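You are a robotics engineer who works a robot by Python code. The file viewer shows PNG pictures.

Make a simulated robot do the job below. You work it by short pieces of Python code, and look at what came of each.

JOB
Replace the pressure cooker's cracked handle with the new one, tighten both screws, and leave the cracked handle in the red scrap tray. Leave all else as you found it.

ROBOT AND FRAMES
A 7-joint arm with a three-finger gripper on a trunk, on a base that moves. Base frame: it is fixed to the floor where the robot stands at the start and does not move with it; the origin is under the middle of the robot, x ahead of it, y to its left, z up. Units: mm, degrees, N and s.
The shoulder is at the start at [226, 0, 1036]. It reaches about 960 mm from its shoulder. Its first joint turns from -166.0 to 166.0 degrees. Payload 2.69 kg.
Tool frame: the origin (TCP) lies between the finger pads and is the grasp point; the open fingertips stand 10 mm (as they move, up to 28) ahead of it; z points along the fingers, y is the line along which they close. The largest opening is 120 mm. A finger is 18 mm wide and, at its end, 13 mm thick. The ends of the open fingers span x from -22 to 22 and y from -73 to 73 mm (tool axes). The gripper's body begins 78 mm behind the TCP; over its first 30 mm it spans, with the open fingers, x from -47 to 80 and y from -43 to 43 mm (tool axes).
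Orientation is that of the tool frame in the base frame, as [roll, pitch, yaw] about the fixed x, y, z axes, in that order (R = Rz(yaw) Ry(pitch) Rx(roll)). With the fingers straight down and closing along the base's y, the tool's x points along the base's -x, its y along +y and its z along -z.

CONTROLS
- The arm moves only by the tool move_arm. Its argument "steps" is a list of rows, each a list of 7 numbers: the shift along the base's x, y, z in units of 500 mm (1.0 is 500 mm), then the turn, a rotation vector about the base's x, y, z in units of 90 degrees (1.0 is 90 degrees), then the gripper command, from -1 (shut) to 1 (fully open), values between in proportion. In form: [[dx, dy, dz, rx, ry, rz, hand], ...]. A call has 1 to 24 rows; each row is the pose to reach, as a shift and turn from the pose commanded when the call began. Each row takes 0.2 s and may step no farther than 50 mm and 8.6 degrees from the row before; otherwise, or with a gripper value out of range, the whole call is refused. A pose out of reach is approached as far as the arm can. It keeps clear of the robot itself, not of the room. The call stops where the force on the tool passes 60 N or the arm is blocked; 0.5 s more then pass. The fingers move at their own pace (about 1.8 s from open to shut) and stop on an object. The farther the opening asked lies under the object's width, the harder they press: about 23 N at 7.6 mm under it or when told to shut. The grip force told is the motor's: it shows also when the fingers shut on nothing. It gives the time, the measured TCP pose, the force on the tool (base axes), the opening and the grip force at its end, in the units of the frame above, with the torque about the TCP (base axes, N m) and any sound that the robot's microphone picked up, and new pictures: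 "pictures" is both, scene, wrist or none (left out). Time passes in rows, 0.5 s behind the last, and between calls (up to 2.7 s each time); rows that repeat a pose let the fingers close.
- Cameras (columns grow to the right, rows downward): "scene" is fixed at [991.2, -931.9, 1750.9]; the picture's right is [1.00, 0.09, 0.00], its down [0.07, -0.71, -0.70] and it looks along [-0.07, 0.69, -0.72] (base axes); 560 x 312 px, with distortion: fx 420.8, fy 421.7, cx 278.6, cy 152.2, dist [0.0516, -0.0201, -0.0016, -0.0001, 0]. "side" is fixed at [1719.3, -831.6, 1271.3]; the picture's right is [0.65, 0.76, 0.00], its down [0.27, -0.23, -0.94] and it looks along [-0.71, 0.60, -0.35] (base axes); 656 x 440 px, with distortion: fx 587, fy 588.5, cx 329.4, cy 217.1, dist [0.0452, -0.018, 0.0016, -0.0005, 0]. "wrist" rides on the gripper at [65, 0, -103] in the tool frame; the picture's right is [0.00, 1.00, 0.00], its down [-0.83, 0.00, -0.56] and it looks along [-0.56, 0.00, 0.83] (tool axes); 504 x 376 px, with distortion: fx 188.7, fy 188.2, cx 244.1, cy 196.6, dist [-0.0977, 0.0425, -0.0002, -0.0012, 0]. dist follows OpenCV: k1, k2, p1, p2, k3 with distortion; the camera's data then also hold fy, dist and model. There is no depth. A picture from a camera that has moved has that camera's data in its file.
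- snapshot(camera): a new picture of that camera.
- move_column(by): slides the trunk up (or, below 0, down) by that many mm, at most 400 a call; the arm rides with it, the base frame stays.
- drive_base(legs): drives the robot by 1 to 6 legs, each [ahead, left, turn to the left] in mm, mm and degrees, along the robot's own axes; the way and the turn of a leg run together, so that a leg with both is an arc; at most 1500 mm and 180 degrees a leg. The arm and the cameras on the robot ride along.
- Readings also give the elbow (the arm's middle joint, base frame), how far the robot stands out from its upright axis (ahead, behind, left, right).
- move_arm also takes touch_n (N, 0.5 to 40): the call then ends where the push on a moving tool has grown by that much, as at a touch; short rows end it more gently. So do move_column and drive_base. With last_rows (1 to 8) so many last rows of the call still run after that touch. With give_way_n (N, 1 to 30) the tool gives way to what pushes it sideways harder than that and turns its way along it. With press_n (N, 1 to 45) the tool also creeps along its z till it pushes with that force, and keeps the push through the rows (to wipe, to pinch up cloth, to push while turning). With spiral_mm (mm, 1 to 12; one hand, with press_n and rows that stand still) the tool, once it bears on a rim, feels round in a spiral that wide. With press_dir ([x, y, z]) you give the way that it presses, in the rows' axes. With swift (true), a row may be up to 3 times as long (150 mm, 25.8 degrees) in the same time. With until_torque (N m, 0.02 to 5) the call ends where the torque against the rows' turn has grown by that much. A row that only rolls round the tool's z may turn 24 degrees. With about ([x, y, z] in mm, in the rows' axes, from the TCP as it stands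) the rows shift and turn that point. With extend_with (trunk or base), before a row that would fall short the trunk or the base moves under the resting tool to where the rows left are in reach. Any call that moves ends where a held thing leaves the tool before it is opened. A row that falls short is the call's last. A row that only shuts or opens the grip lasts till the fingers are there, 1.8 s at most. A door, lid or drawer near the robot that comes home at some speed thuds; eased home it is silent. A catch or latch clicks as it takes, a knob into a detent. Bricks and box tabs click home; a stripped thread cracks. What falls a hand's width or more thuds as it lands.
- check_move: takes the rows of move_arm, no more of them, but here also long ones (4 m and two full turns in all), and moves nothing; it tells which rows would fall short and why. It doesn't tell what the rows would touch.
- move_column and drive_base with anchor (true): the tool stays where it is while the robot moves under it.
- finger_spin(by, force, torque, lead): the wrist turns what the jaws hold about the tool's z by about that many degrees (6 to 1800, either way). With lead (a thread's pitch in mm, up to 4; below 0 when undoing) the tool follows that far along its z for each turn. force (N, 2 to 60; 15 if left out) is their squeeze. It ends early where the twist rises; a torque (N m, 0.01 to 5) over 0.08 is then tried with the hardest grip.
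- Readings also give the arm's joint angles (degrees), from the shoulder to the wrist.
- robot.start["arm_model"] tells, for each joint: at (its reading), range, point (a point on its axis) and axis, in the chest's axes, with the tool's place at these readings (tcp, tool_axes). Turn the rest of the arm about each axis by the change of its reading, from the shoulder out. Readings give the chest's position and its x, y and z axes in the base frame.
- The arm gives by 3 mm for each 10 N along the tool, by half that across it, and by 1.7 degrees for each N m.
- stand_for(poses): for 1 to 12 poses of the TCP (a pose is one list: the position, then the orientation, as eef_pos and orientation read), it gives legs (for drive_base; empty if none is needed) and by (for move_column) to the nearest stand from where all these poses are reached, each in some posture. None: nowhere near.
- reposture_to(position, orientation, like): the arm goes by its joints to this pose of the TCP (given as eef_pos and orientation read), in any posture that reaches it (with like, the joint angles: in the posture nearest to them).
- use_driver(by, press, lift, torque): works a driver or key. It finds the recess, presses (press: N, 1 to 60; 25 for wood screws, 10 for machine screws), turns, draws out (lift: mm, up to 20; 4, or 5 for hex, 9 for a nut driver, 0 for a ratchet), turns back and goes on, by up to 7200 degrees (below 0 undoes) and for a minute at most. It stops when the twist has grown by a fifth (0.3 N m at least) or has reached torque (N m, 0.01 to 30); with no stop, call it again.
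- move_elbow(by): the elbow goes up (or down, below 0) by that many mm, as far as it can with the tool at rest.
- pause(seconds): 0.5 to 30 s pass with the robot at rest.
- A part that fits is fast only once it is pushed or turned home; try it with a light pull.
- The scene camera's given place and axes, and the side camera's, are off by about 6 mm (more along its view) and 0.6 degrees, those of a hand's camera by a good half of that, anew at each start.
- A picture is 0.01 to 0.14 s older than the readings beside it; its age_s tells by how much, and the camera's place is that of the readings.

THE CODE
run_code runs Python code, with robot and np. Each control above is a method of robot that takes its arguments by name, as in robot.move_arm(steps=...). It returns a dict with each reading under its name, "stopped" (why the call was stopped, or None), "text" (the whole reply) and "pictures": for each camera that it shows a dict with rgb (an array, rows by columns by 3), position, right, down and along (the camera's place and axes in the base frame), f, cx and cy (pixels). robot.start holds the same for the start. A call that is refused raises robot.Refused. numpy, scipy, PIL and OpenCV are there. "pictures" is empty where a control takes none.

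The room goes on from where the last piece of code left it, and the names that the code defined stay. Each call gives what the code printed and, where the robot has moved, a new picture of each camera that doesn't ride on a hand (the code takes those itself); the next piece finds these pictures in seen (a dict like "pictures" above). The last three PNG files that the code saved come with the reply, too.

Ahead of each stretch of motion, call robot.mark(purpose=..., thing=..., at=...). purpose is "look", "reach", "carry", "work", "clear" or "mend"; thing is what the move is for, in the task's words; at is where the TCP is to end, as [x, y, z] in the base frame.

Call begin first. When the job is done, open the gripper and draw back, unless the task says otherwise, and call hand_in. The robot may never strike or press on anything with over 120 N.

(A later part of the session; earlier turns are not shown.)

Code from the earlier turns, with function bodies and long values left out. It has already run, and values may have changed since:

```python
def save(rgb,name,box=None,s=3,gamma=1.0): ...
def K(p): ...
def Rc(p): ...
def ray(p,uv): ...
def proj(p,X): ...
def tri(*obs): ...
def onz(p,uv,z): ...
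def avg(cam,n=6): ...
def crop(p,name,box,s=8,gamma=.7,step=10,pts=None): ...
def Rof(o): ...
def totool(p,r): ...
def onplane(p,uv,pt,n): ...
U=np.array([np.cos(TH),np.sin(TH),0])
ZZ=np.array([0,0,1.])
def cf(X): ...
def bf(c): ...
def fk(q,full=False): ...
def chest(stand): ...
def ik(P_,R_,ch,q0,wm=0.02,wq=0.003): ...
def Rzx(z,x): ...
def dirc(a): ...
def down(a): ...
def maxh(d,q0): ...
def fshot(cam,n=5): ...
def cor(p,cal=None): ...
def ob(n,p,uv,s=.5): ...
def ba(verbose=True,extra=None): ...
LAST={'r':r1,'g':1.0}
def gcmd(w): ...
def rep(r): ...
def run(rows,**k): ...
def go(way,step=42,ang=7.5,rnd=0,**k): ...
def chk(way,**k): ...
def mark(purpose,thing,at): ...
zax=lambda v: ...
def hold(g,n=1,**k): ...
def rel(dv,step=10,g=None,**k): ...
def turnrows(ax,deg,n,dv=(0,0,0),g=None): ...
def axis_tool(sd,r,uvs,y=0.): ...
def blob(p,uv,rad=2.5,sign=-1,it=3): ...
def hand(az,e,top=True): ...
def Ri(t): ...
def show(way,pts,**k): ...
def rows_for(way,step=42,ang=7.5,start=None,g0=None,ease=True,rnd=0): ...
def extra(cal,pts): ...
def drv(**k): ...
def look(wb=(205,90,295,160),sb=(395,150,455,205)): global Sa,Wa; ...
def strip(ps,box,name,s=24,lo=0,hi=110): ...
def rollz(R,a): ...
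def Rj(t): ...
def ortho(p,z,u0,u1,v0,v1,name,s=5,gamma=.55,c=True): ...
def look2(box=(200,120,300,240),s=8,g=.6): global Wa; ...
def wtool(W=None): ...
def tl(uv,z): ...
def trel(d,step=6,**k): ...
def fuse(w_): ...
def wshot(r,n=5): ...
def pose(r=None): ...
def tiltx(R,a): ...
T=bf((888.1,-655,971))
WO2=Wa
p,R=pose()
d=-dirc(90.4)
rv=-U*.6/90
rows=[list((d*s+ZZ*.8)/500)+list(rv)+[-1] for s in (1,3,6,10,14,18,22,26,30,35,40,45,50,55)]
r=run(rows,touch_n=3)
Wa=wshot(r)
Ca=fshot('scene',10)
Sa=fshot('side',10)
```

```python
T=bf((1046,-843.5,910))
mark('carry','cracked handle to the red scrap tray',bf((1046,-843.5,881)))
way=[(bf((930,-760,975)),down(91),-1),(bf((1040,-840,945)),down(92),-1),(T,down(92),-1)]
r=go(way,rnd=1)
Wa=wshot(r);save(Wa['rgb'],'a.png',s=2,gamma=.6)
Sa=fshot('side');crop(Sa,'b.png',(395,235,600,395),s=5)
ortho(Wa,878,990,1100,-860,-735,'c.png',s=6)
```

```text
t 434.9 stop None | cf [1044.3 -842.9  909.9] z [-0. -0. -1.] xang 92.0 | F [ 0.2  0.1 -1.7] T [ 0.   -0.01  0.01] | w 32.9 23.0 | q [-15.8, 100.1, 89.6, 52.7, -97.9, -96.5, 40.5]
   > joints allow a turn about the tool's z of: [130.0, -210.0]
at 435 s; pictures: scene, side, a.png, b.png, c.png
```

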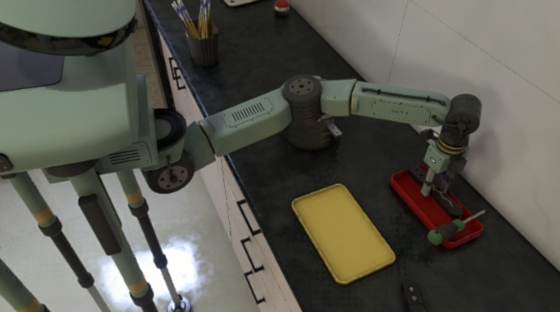

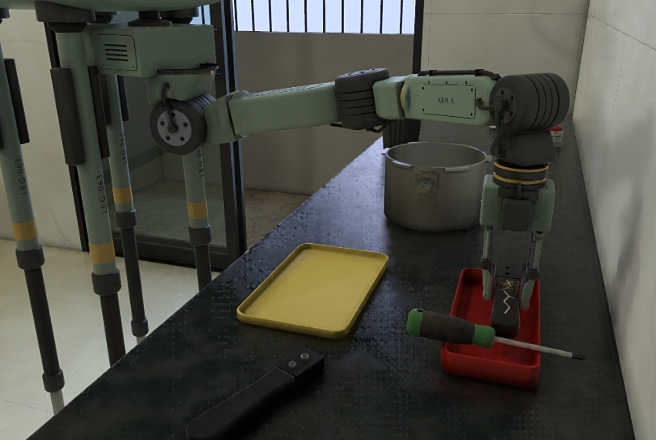

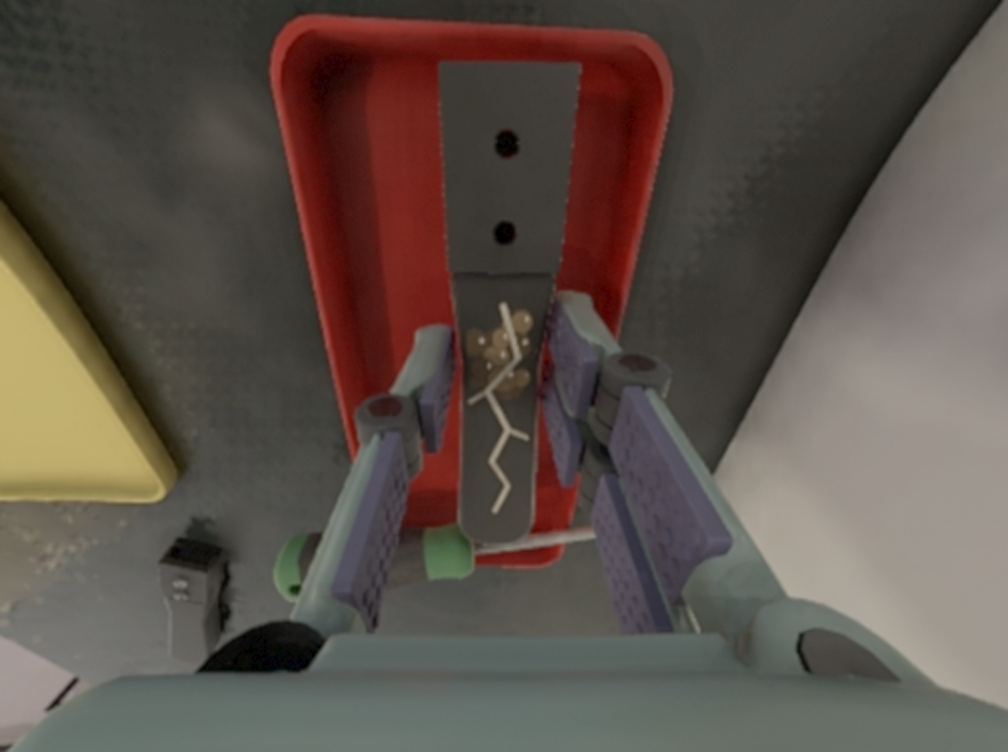

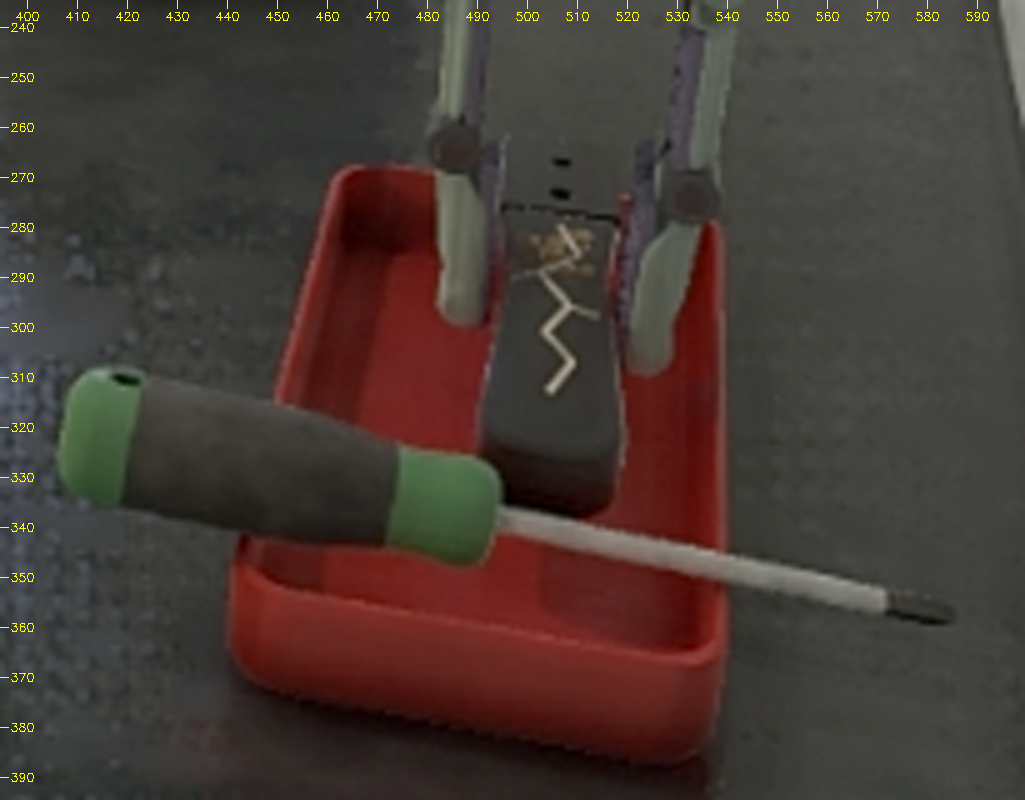

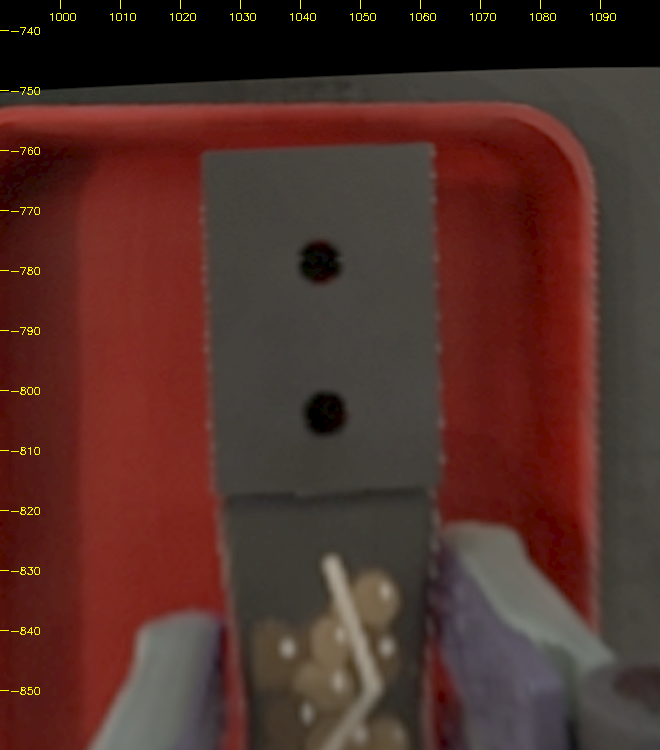

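```python
WOH=Wa
p,R=pose()
rows=[list((bf((0,-1.5,0))+ZZ*-z)/500)+[0,0,0,-1] for z in (5,10,15,19,22,24.5,26.5,28,29.5,31,32.5)]
r=run(rows,touch_n=2.5)
Wa=wshot(r);save(Wa['rgb'],'a.png',s=2,gamma=.6)
Sa=fshot('side');crop(Sa,'b.png',(395,235,600,395),s=5)
```

```text
t 436.9 stop stopped in row 7: the force on the tool changed by as much as was asked; the commanded pose now lies on the row's line, as far along as the tool got | cf [1045.1 -844.4  886.2] z [-0. -0. -1.] xang 92.0 | F [-0.7 -0.  -0.8] T [0.04 0.   0.01] | w 32.9 22.9 | q [-16.2, 98.3, 90.8, 53.8, -97.3, -94.4, 40.0]
   > joints allow a turn about the tool's z of: [130.0, -210.0]
   > stopped in row 7: the force on the tool changed by as much as was asked; the commanded pose now lies on the row's line, as far along as the tool got
at 437 s; pictures: scene, side, a.png, b.png
```

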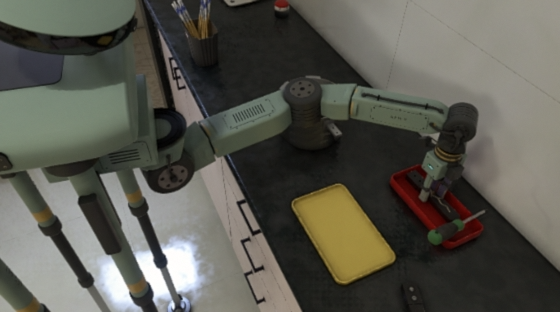

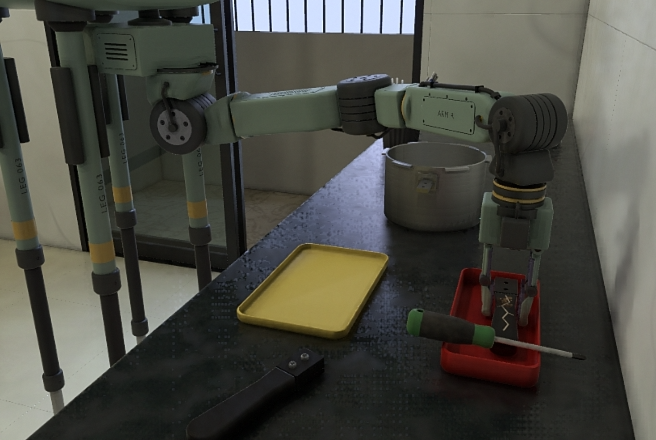

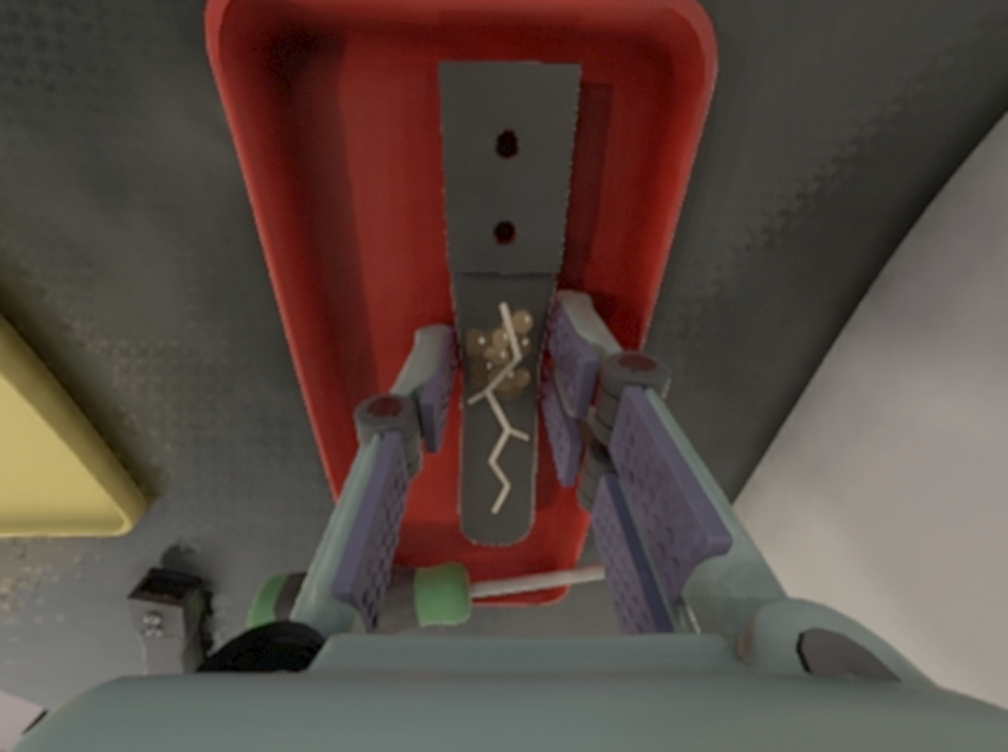

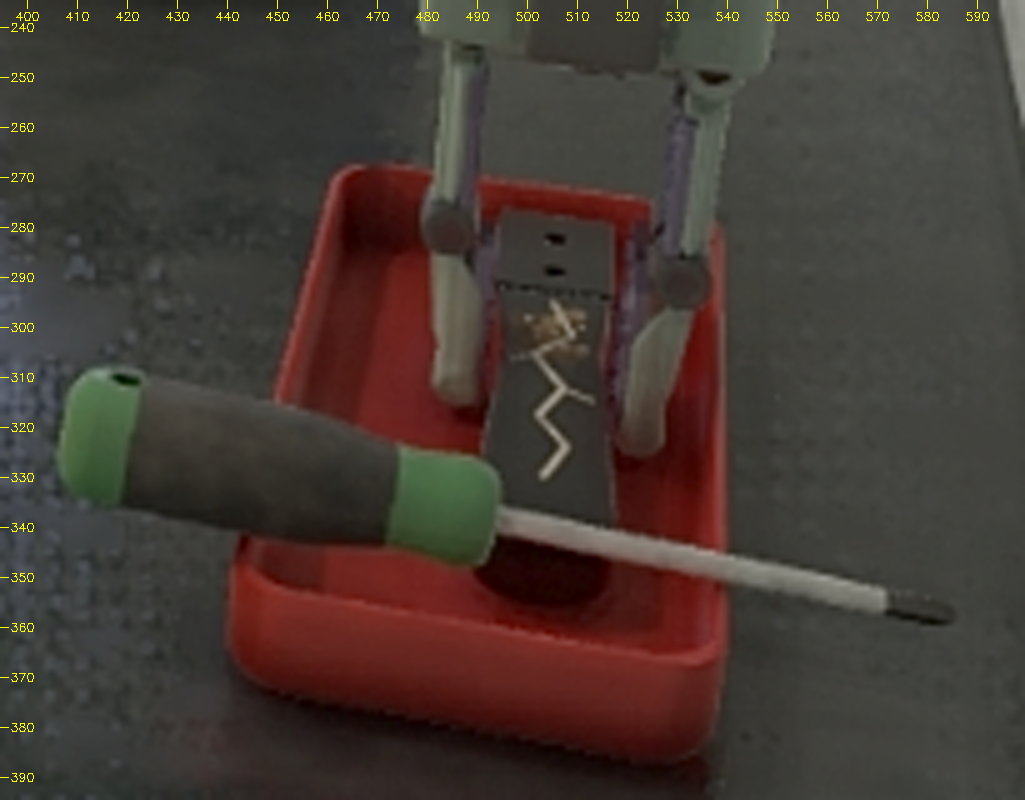

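```python
p,R=pose()
mark('clear','cracked handle in the red scrap tray',p+[0,0,45])
g=gcmd(41)
r=run([[0,0,-.7/500,0,0,0,g],[0,0,-.7/500,0,0,0,g],[0,0,8/500,0,0,0,g],[0,0,26/500,0,0,0,g],[0,0,45/500,0,0,0,g]])
WOT=wshot(r,8);save(WOT['rgb'],'a.png',s=2,gamma=.6)
ortho(WOT,875,1000,1090,-860,-745,'c.png',s=7)
```

```text
t 438.6 stop None | cf [1045.  -846.2  933.3] z [-0. -0. -1.] xang 92.0 | F [-0.   1.3  0.2] T [ 0.02 -0.   -0.01] | w 41.4 0.0 | q [-14.6, 101.3, 88.2, 50.2, -97.7, -98.7, 41.5]
   > joints allow a turn about the tool's z of: [130.0, -210.0]
at 439 s; pictures: scene, side, a.png, c.png
```

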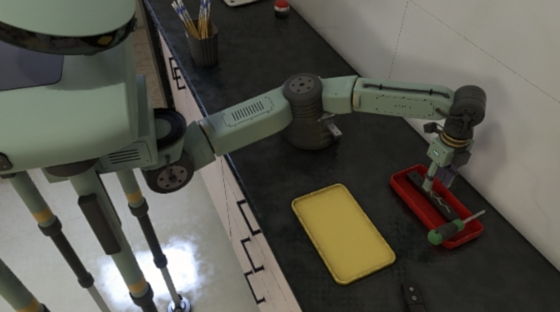

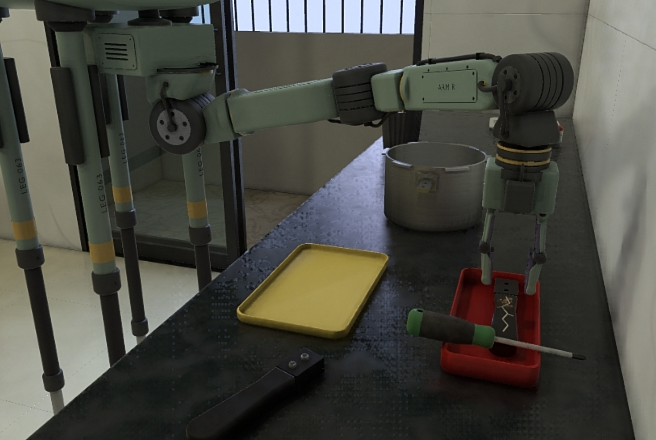

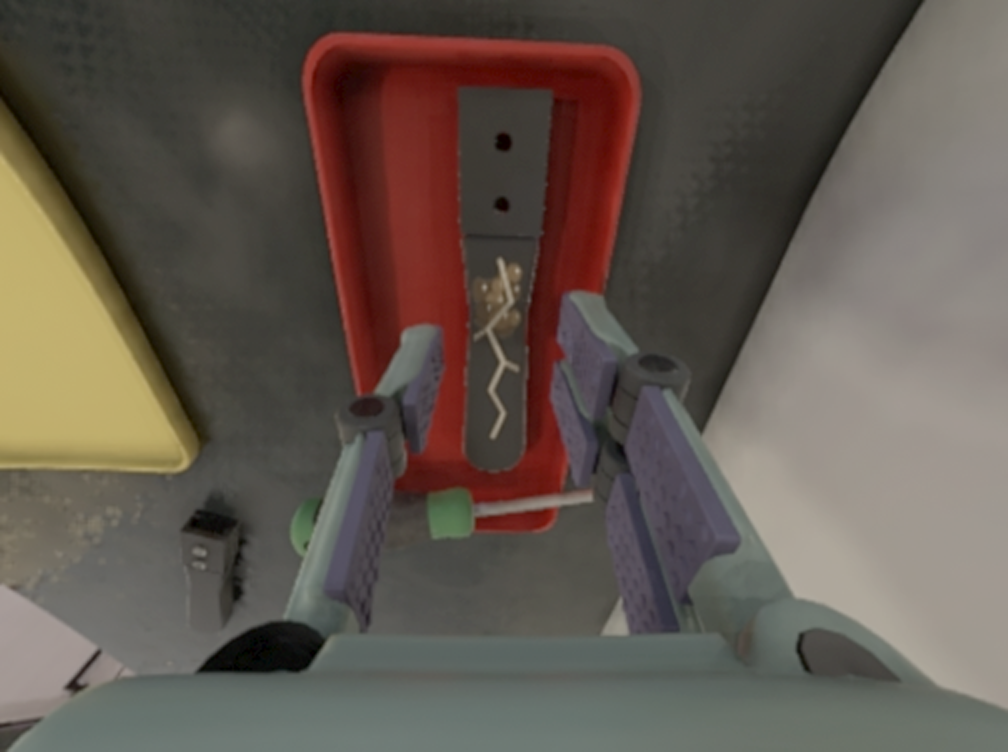

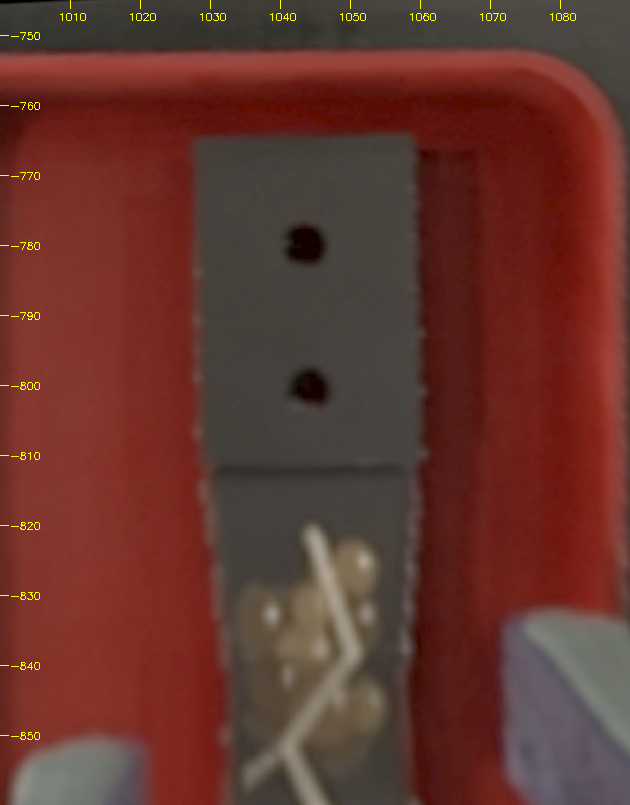

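```python
Sa=fshot('side',8)
a=blob(WOT,(251.7,71),4.5);b=blob(WOT,(251,102.2),4.2);print(a,b)
O1=onz(cor(WOT),a,874.5);O2=onz(cor(WOT),b,874.5);print(cf(O1),cf(O2),np.linalg.norm(O1-O2))
uvs=proj(cor(Sa),[O1,O2]);print(uvs)
for w_,s_ in zip((a,b),uvs):
    s2=blob(Sa,s_,2.2);X,e=tri((cor(WOT),w_),(cor(Sa),s2));print(s2,cf(X).round(1),e)
H1=bf((832.5,-1042.8,869.4));H2=bf((824.3,-1061.6,869.4))
def pinchpose(H,yaw,z,ox=6.5): 
    X=H-dirc(yaw)*ox;X=X.copy();X[2]=z;return X
T=pinchpose(H2,58,908)
mark('reach','rear screw in the new handle',pinchpose(H2,58,897))
way=[(bf((1020,-870,968)),down(88),gcmd(30)),(bf((850,-1042,962)),down(62),gcmd(15.5)),(T+[0,0,22],down(58),gcmd(15.5)),(T,down(58),gcmd(15.5))]
r=go(way,rnd=1)
look2((215,120,285,200),s=12)
```

```text
(np.float64(251.32), np.float64(70.71)) (np.float64(250.56), np.float64(101.67))
[1043.65 -779.87  874.5 ] [1044.28 -800.22  874.5 ] 20.36295656332846
[[505.61 282.92]
 [505.26 289.2 ]]
(np.float64(506.0), np.float64(283.29)) [1043.9 -779.9  874. ] [0.3, 0.3]
(np.float64(505.52), np.float64(289.67)) [1044.5 -800.3  873.9] [0.2, 0.2]
t 441.1 stop None | cf [  821.6 -1066.1   907. ] z [ 0.  0. -1.] xang 57.8 | F [0.4 0.1 0.1] T [-0.02  0.04 -0.01] | w 14.7 0.0 | q [2.0, 100.3, 87.7, 73.1, -99.1, -95.2, 36.4]
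   > joints allow a turn about the tool's z of: [130.0, -210.0]
at 441 s; pictures: scene, side, a.png
```

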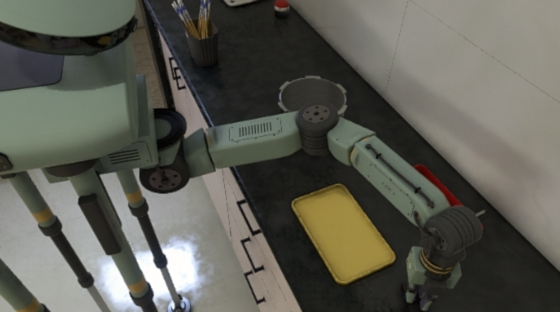

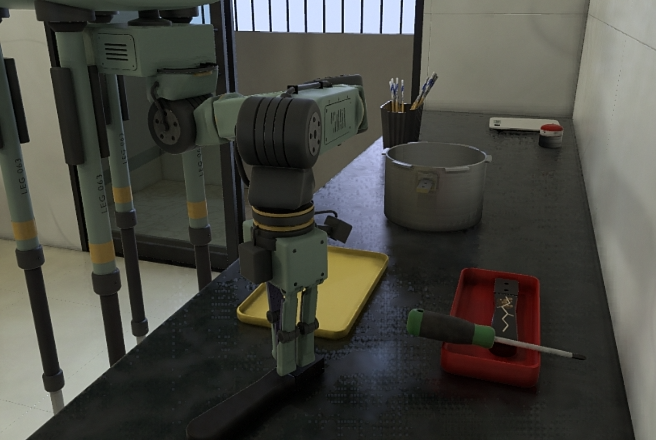

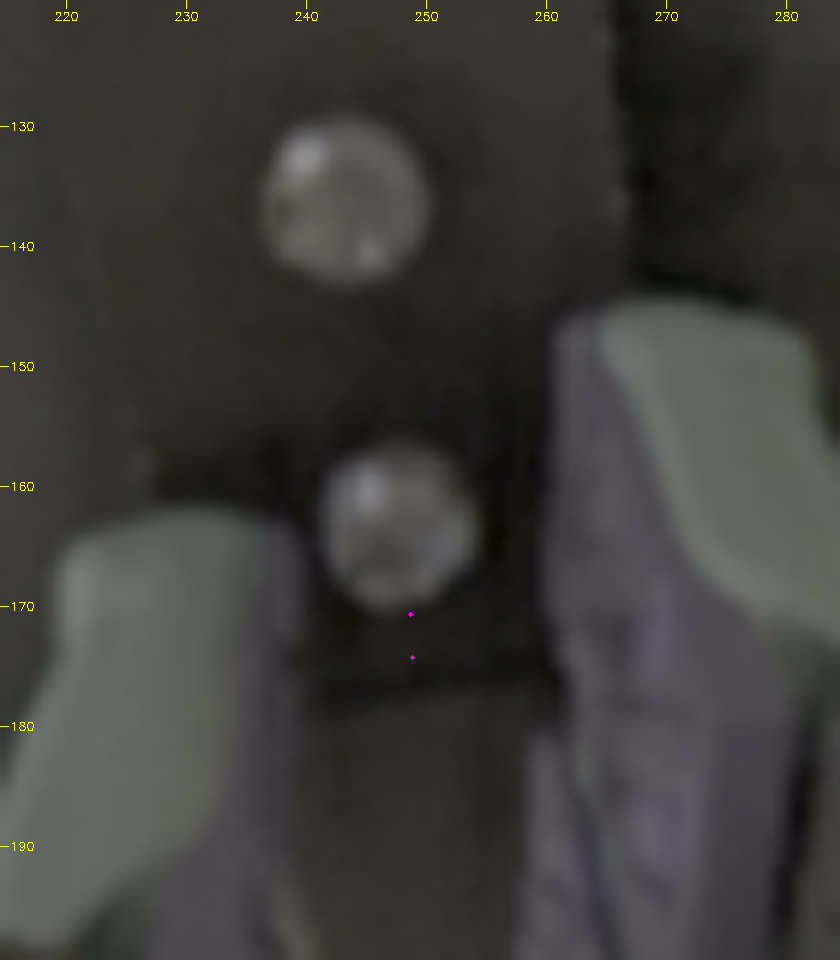

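```python
p,R=pose()
PINCH=tl((249.7,169.8),22.);print('pinch',PINCH)
h=tl((247.8,163.3),p[2]-871.4);print(h, tl((243.3,136.2),p[2]-871.4))
d=np.array([h[0]-6.5,h[1]-PINCH[1],0]);print(d)
g=LAST['g']
rows=[list(R@(d+[0,0,z])/500)+[0,0,0,g] for z in (2,4,6,7.5,8.7,9.7,10.7,11.7,12.7)]
r=run(rows,touch_n=2)
look2((215,120,285,200),s=12)
```

```text
pinch [ 6.03  0.36 22.  ]
[ 4.94 -0.71 35.58] [25.59 -4.22 35.58]
[-1.56 -1.07  0.  ]
t 443.5 stop stopped in row 9: the force on the tool changed by as much as was asked; the commanded pose now lies on the row's line, as far along as the tool got | cf [  820.  -1066.3   899.3] z [ 0.  0. -1.] xang 57.8 | F [-0.  -0.4 -0.4] T [ 0.02 -0.03  0.01] | w 14.7 0.1 | q [1.8, 99.6, 87.7, 73.9, -98.4, -94.8, 35.8]
   > joints allow a turn about the tool's z of: [130.0, -210.0]
   > stopped in row 9: the force on the tool changed by as much as was asked; the commanded pose now lies on the row's line, as far along as the tool got
at 443 s; pictures: scene, side, a.png
```

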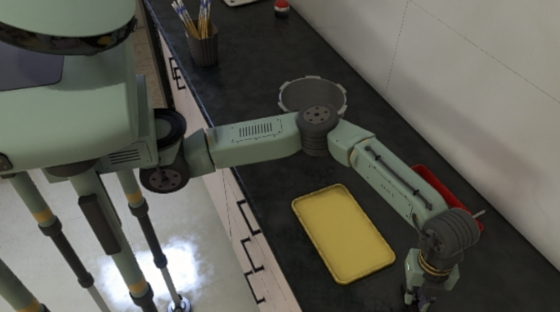

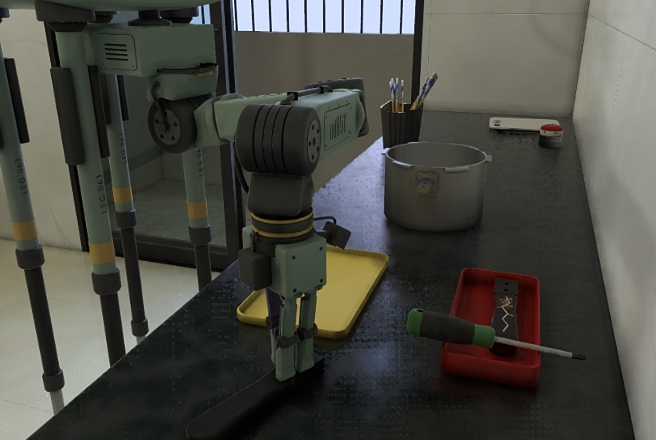

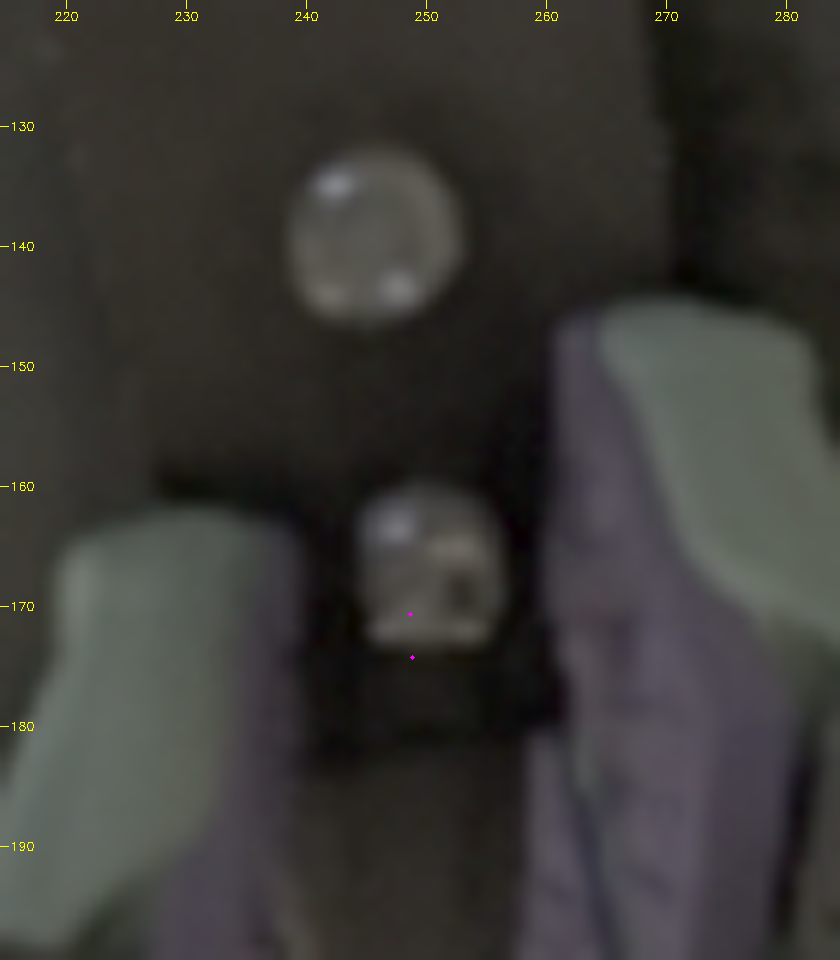

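```python
p,R=pose();print(cf(p).round(1),tl((250.3,166.5),p[2]-871.4))
g=LAST['g']
r=run([[0,0,-1.5/500,0,0,0,g],[0,0,-2.4/500,0,0,0,g],[0,0,-2.4/500,0,0,0,g],[0,0,-2.4/500,0,0,0,g]])
Wa=wshot(r);print(cf(pose()[0]).round(1))
```

```text
[  819.3 -1066.4   899.3] [ 5.81  0.95 27.94]
t 444.3 stop None | cf [  820.2 -1067.3   899. ] z [ 0.  0. -1.] xang 57.8 | F [0.2 0.5 1.7] T [0.03 0.01 0.05] | w 14.7 0.2 | q [1.8, 99.4, 87.8, 74.0, -98.3, -94.7, 35.8]
   > mean force: [0.01, 0.01, 2.0]
   > joints allow a turn about the tool's z of: [130.0, -210.0]
[  819.4 -1068.    898.9]
at 444 s; pictures: scene, side
```

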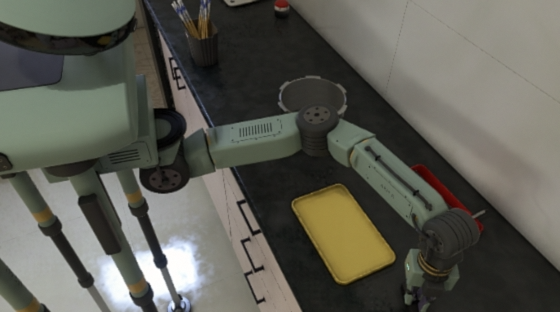

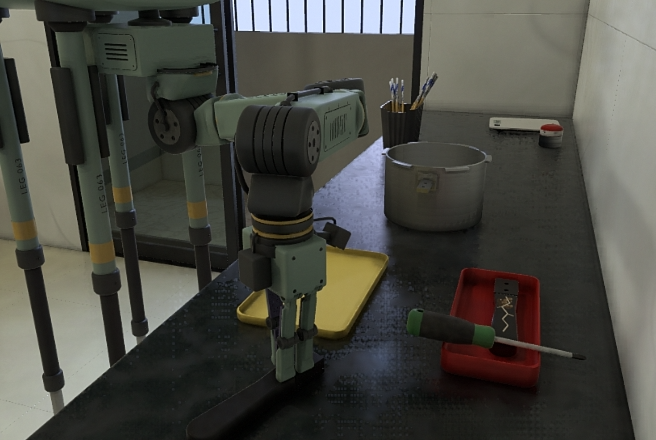

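```python
p,R=pose()
r=hold(gcmd(5),2)
W1=wshot(r)
if 7.5<r['grip_width']<11:
    mark('carry','screw to the cracked handle\'s front hole',pinchpose(O1,85,915))
    g=gcmd(5)
    r=run([[0,0,z/500,0,0,0,g] for z in (2,5,9,14,20)],touch_n=6)
look2((215,120,285,200),s=12)
crop(W1,'b.png',(215,120,285,200),s=12,gamma=.6)
```

```text
t 445.2 stop None | cf [  820.6 -1067.4   898.6] z [ 0.  0. -1.] xang 57.8 | F [-0.5  0.7  0. ] T [0.   0.   0.01] | w 8.8 16.0 | q [1.8, 99.4, 87.8, 73.9, -98.3, -94.8, 35.9]
   > mean force: [0.0, -0.18, 1.29]
   > joints allow a turn about the tool's z of: [130.0, -210.0]
t 446.7 stop None | cf [  819.  -1063.9   917.7] z [ 0.  0. -1.] xang 57.8 | F [-0.2 -0.3  0.1] T [ 0.01  0.   -0.02] | w 8.8 15.6 | q [1.8, 100.6, 86.3, 73.4, -99.0, -96.5, 36.1]
   > joints allow a turn about the tool's z of: [130.0, -210.0]
at 447 s; pictures: scene, side, a.png, b.png
```

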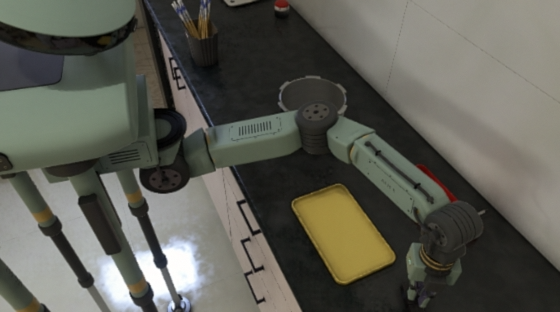

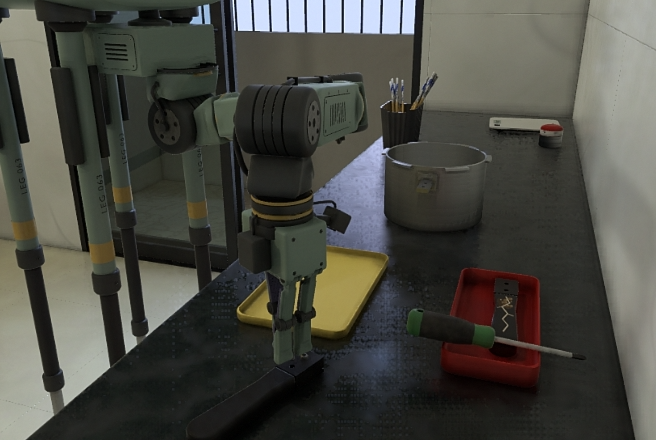

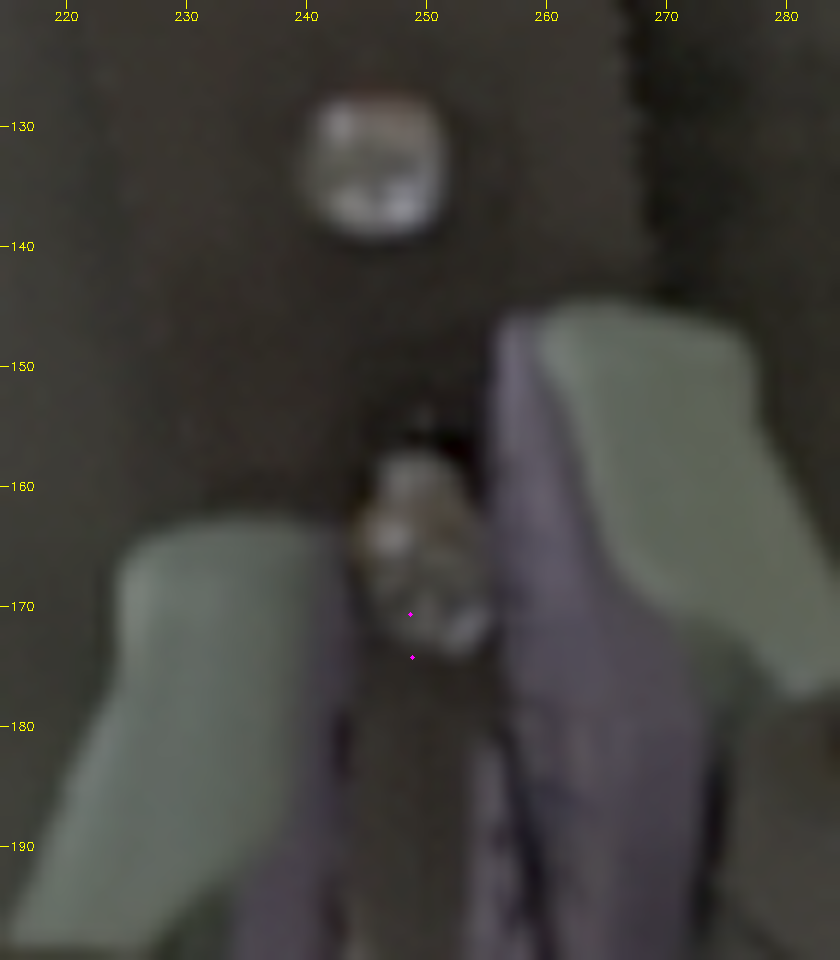

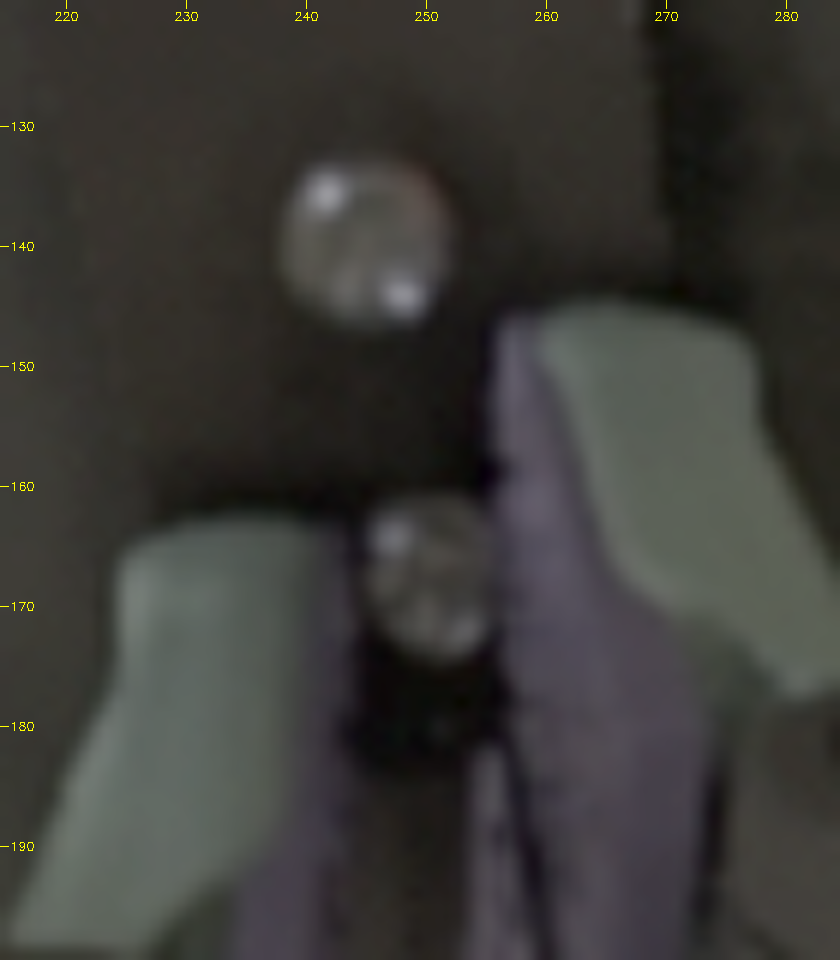

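```python
O1=bf((1043.8,-779.9,874));O2=bf((1044.4,-800.3,874))
e=tl((249.3,157),39.5);print(e);TIP=np.array([e[0]-2.5,e[1],39.5])
def over(H,yaw,h):
    R=down(yaw);return H+ZZ*h-R@TIP
T=over(O1,85,14)
p,R=pose();g=gcmd(5)
way=[(p+[0,0,25],down(60),g),(bf((870,-1010,965)),down(66),g),(bf((1020,-815,965)),down(83),g),(T+[0,0,18],down(85),g),(T,down(85),g)]
r=go(way,rnd=1)
look2((220,125,280,185),s=15)
p,R=pose();print(R.T@(O1-p),R.T@(O2-p),proj(cor(Wa),[O1,O2]))
```

```text
[ 8.47  0.45 39.5 ]
t 449.4 stop None | cf [1043.4 -787.6  928.6] z [ 0.   -0.01 -1.  ] xang 85.1 | F [-0.4  0.1  0. ] T [ 0.01 -0.01  0.  ] | w 8.8 16.0 | q [-24.2, 100.8, 86.5, 59.7, -97.7, -98.1, 48.4]
   > joints allow a turn about the tool's z of: [120.0, -220.0]
[ 8.23 -0.48 54.46] [-12.05   1.87  54.58] [[247.76 150.51]
 [249.99 172.26]]
at 449 s; pictures: scene, side, a.png
```

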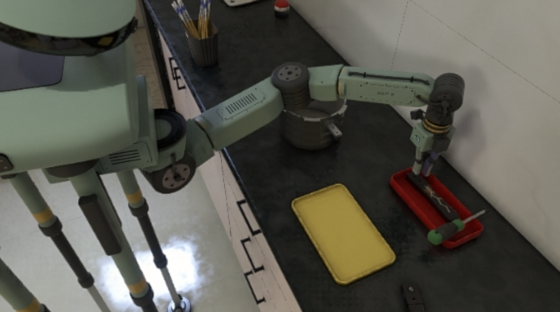

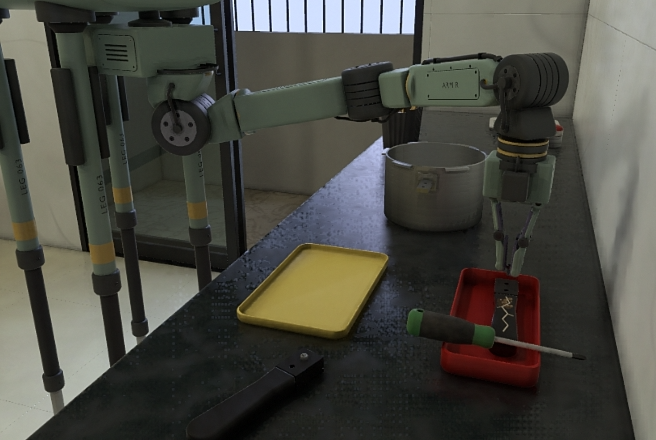

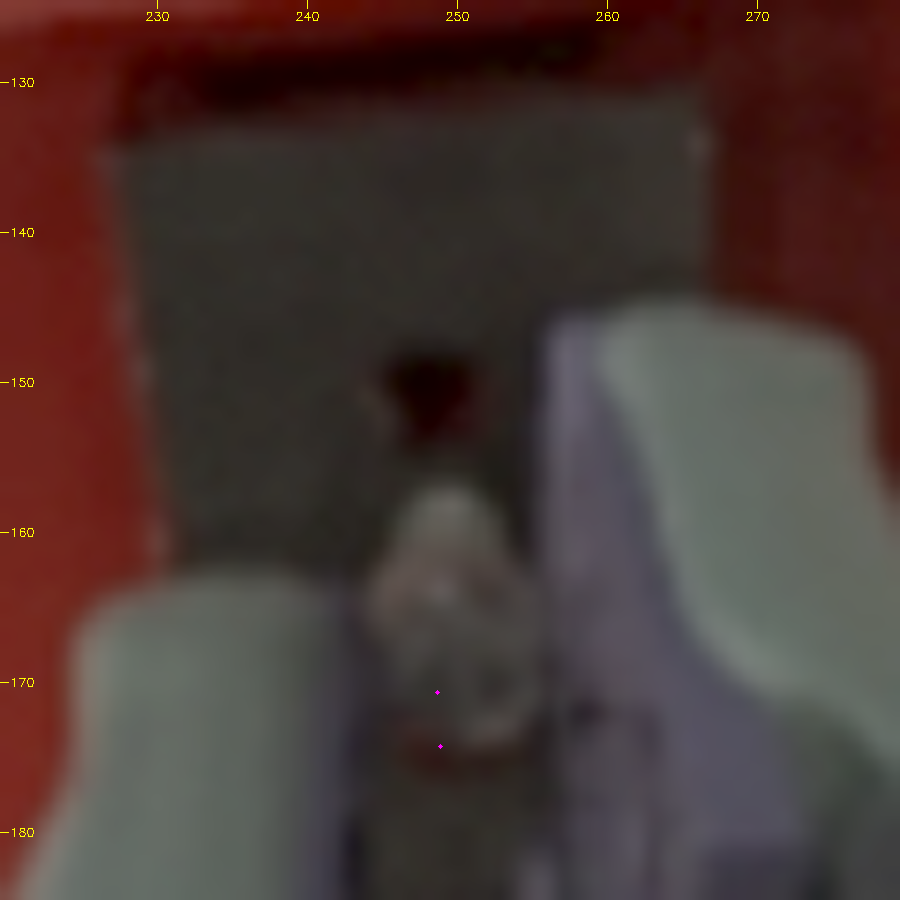

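```python
def feed(hole_uv,ztop,depth=7.5,touch=2.5,extra=(0,0)):
    p,R=pose();zs=p[2]-ztop;h=tl(hole_uv,zs);d=np.array([h[0]-TIP[0]+extra[0],h[1]-TIP[1]+extra[1],0]);gap=zs-TIP[2]
    print('hole',h,'tip',TIP,'corr',d,'gap',round(gap,1))
    zz=[];z=0
    while z<gap+depth-.01:
        z=min(z+(4 if z<gap-7 else 1.3 if z<gap+2 else 2),gap+depth);zz.append(z)
    g=LAST['g']
    return run([list(R@(d+[0,0,z])/500)+[0,0,0,g] for z in zz],touch_n=touch)
hb=blob(Wa,(248.2,151),3.6);print(hb)
e=tl((249.4,156.8),39.5);TIP=np.array([e[0]-2.5,e[1],39.5])
r=feed(hb,874)
look2((220,125,280,185),s=15)
```

```text
(np.float64(248.31), np.float64(150.71))
hole [ 8.04 -0.01 54.51] tip [ 6.13  0.52 39.5 ] corr [ 1.91 -0.53  0.  ] gap 15.0
t 451.6 stop None | cf [1044.1 -785.   904.2] z [ 0. -0. -1.] xang 85.1 | F [-0.2 -0.8  0.3] T [-0.01 -0.01  0.04] | w 8.8 15.8 | q [-25.0, 98.8, 86.9, 61.4, -96.3, -96.6, 47.8]
   > joints allow a turn about the tool's z of: [120.0, -220.0]
at 452 s; pictures: scene, side, a.png
```

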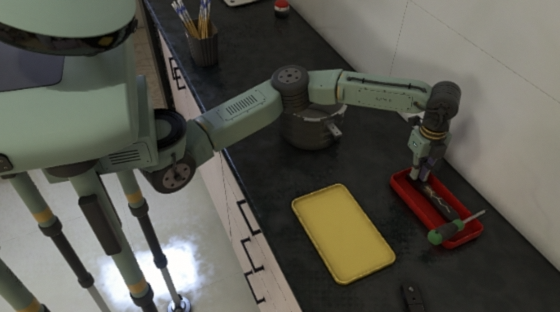

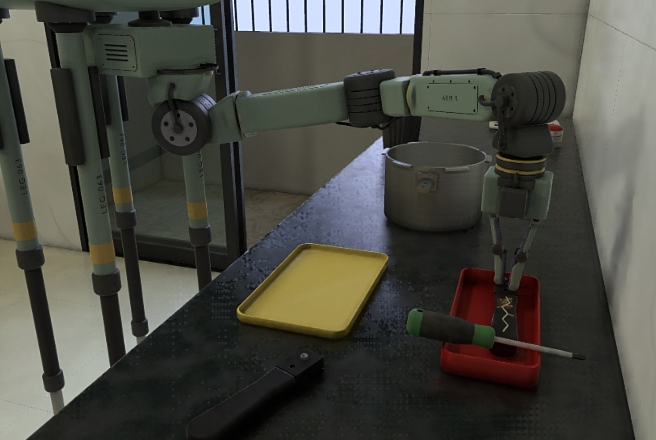

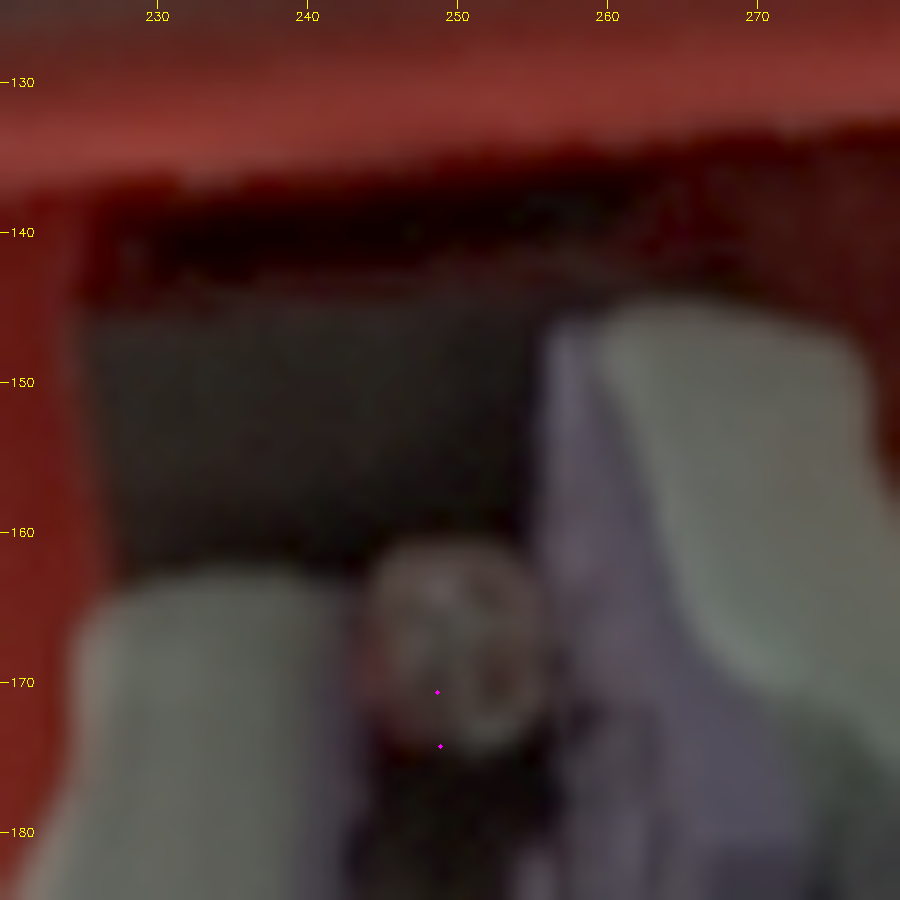

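```python
def letgo(h=20):
    g=gcmd(15.5)
    return run([[0,0,0,0,0,0,g],[0,0,3/500,0,0,0,g],[0,0,10/500,0,0,0,g],[0,0,h/500,0,0,0,g]])
p,R=pose()
mark('clear','screw in the cracked handle\'s front hole',p+[0,0,20])
r=letgo();W1=wshot(r);crop(W1,'b.png',(215,120,285,200),s=12,gamma=.6)
H1=bf((832.3,-1042.6,869.4))
T=pinchpose(H1,72,908);g=gcmd(15.5)
mark('reach','front screw in the new handle',pinchpose(H1,72,898))
way=[(bf((1025,-810,965)),down(84),g),(bf((860,-1020,962)),down(73),g),(T+[0,0,22],down(72),g),(T,down(72),g)]
r=go(way,rnd=1)
look2((215,120,285,200),s=12)
```

```text
t 453.0 stop None | cf [1043.5 -784.3  924.9] z [ 0.   -0.01 -1.  ] xang 85.1 | F [-0.4 -0.   0.3] T [-0.04  0.03 -0.01] | w 14.5 0.1 | q [-24.6, 100.0, 85.7, 60.2, -96.6, -98.4, 48.3]
   > joints allow a turn about the tool's z of: [120.0, -220.0]
t 455.7 stop None | cf [  830.4 -1049.8   910. ] z [-0.  0. -1.] xang 72.1 | F [-0.7  1.1  0.1] T [-0.02  0.02 -0.01] | w 14.5 0.1 | q [-0.8, 100.6, 87.4, 75.0, -99.8, -95.4, 22.9]
   > joints allow a turn about the tool's z of: [150.0, -200.0]
at 456 s; pictures: scene, side, b.png, a.png
```

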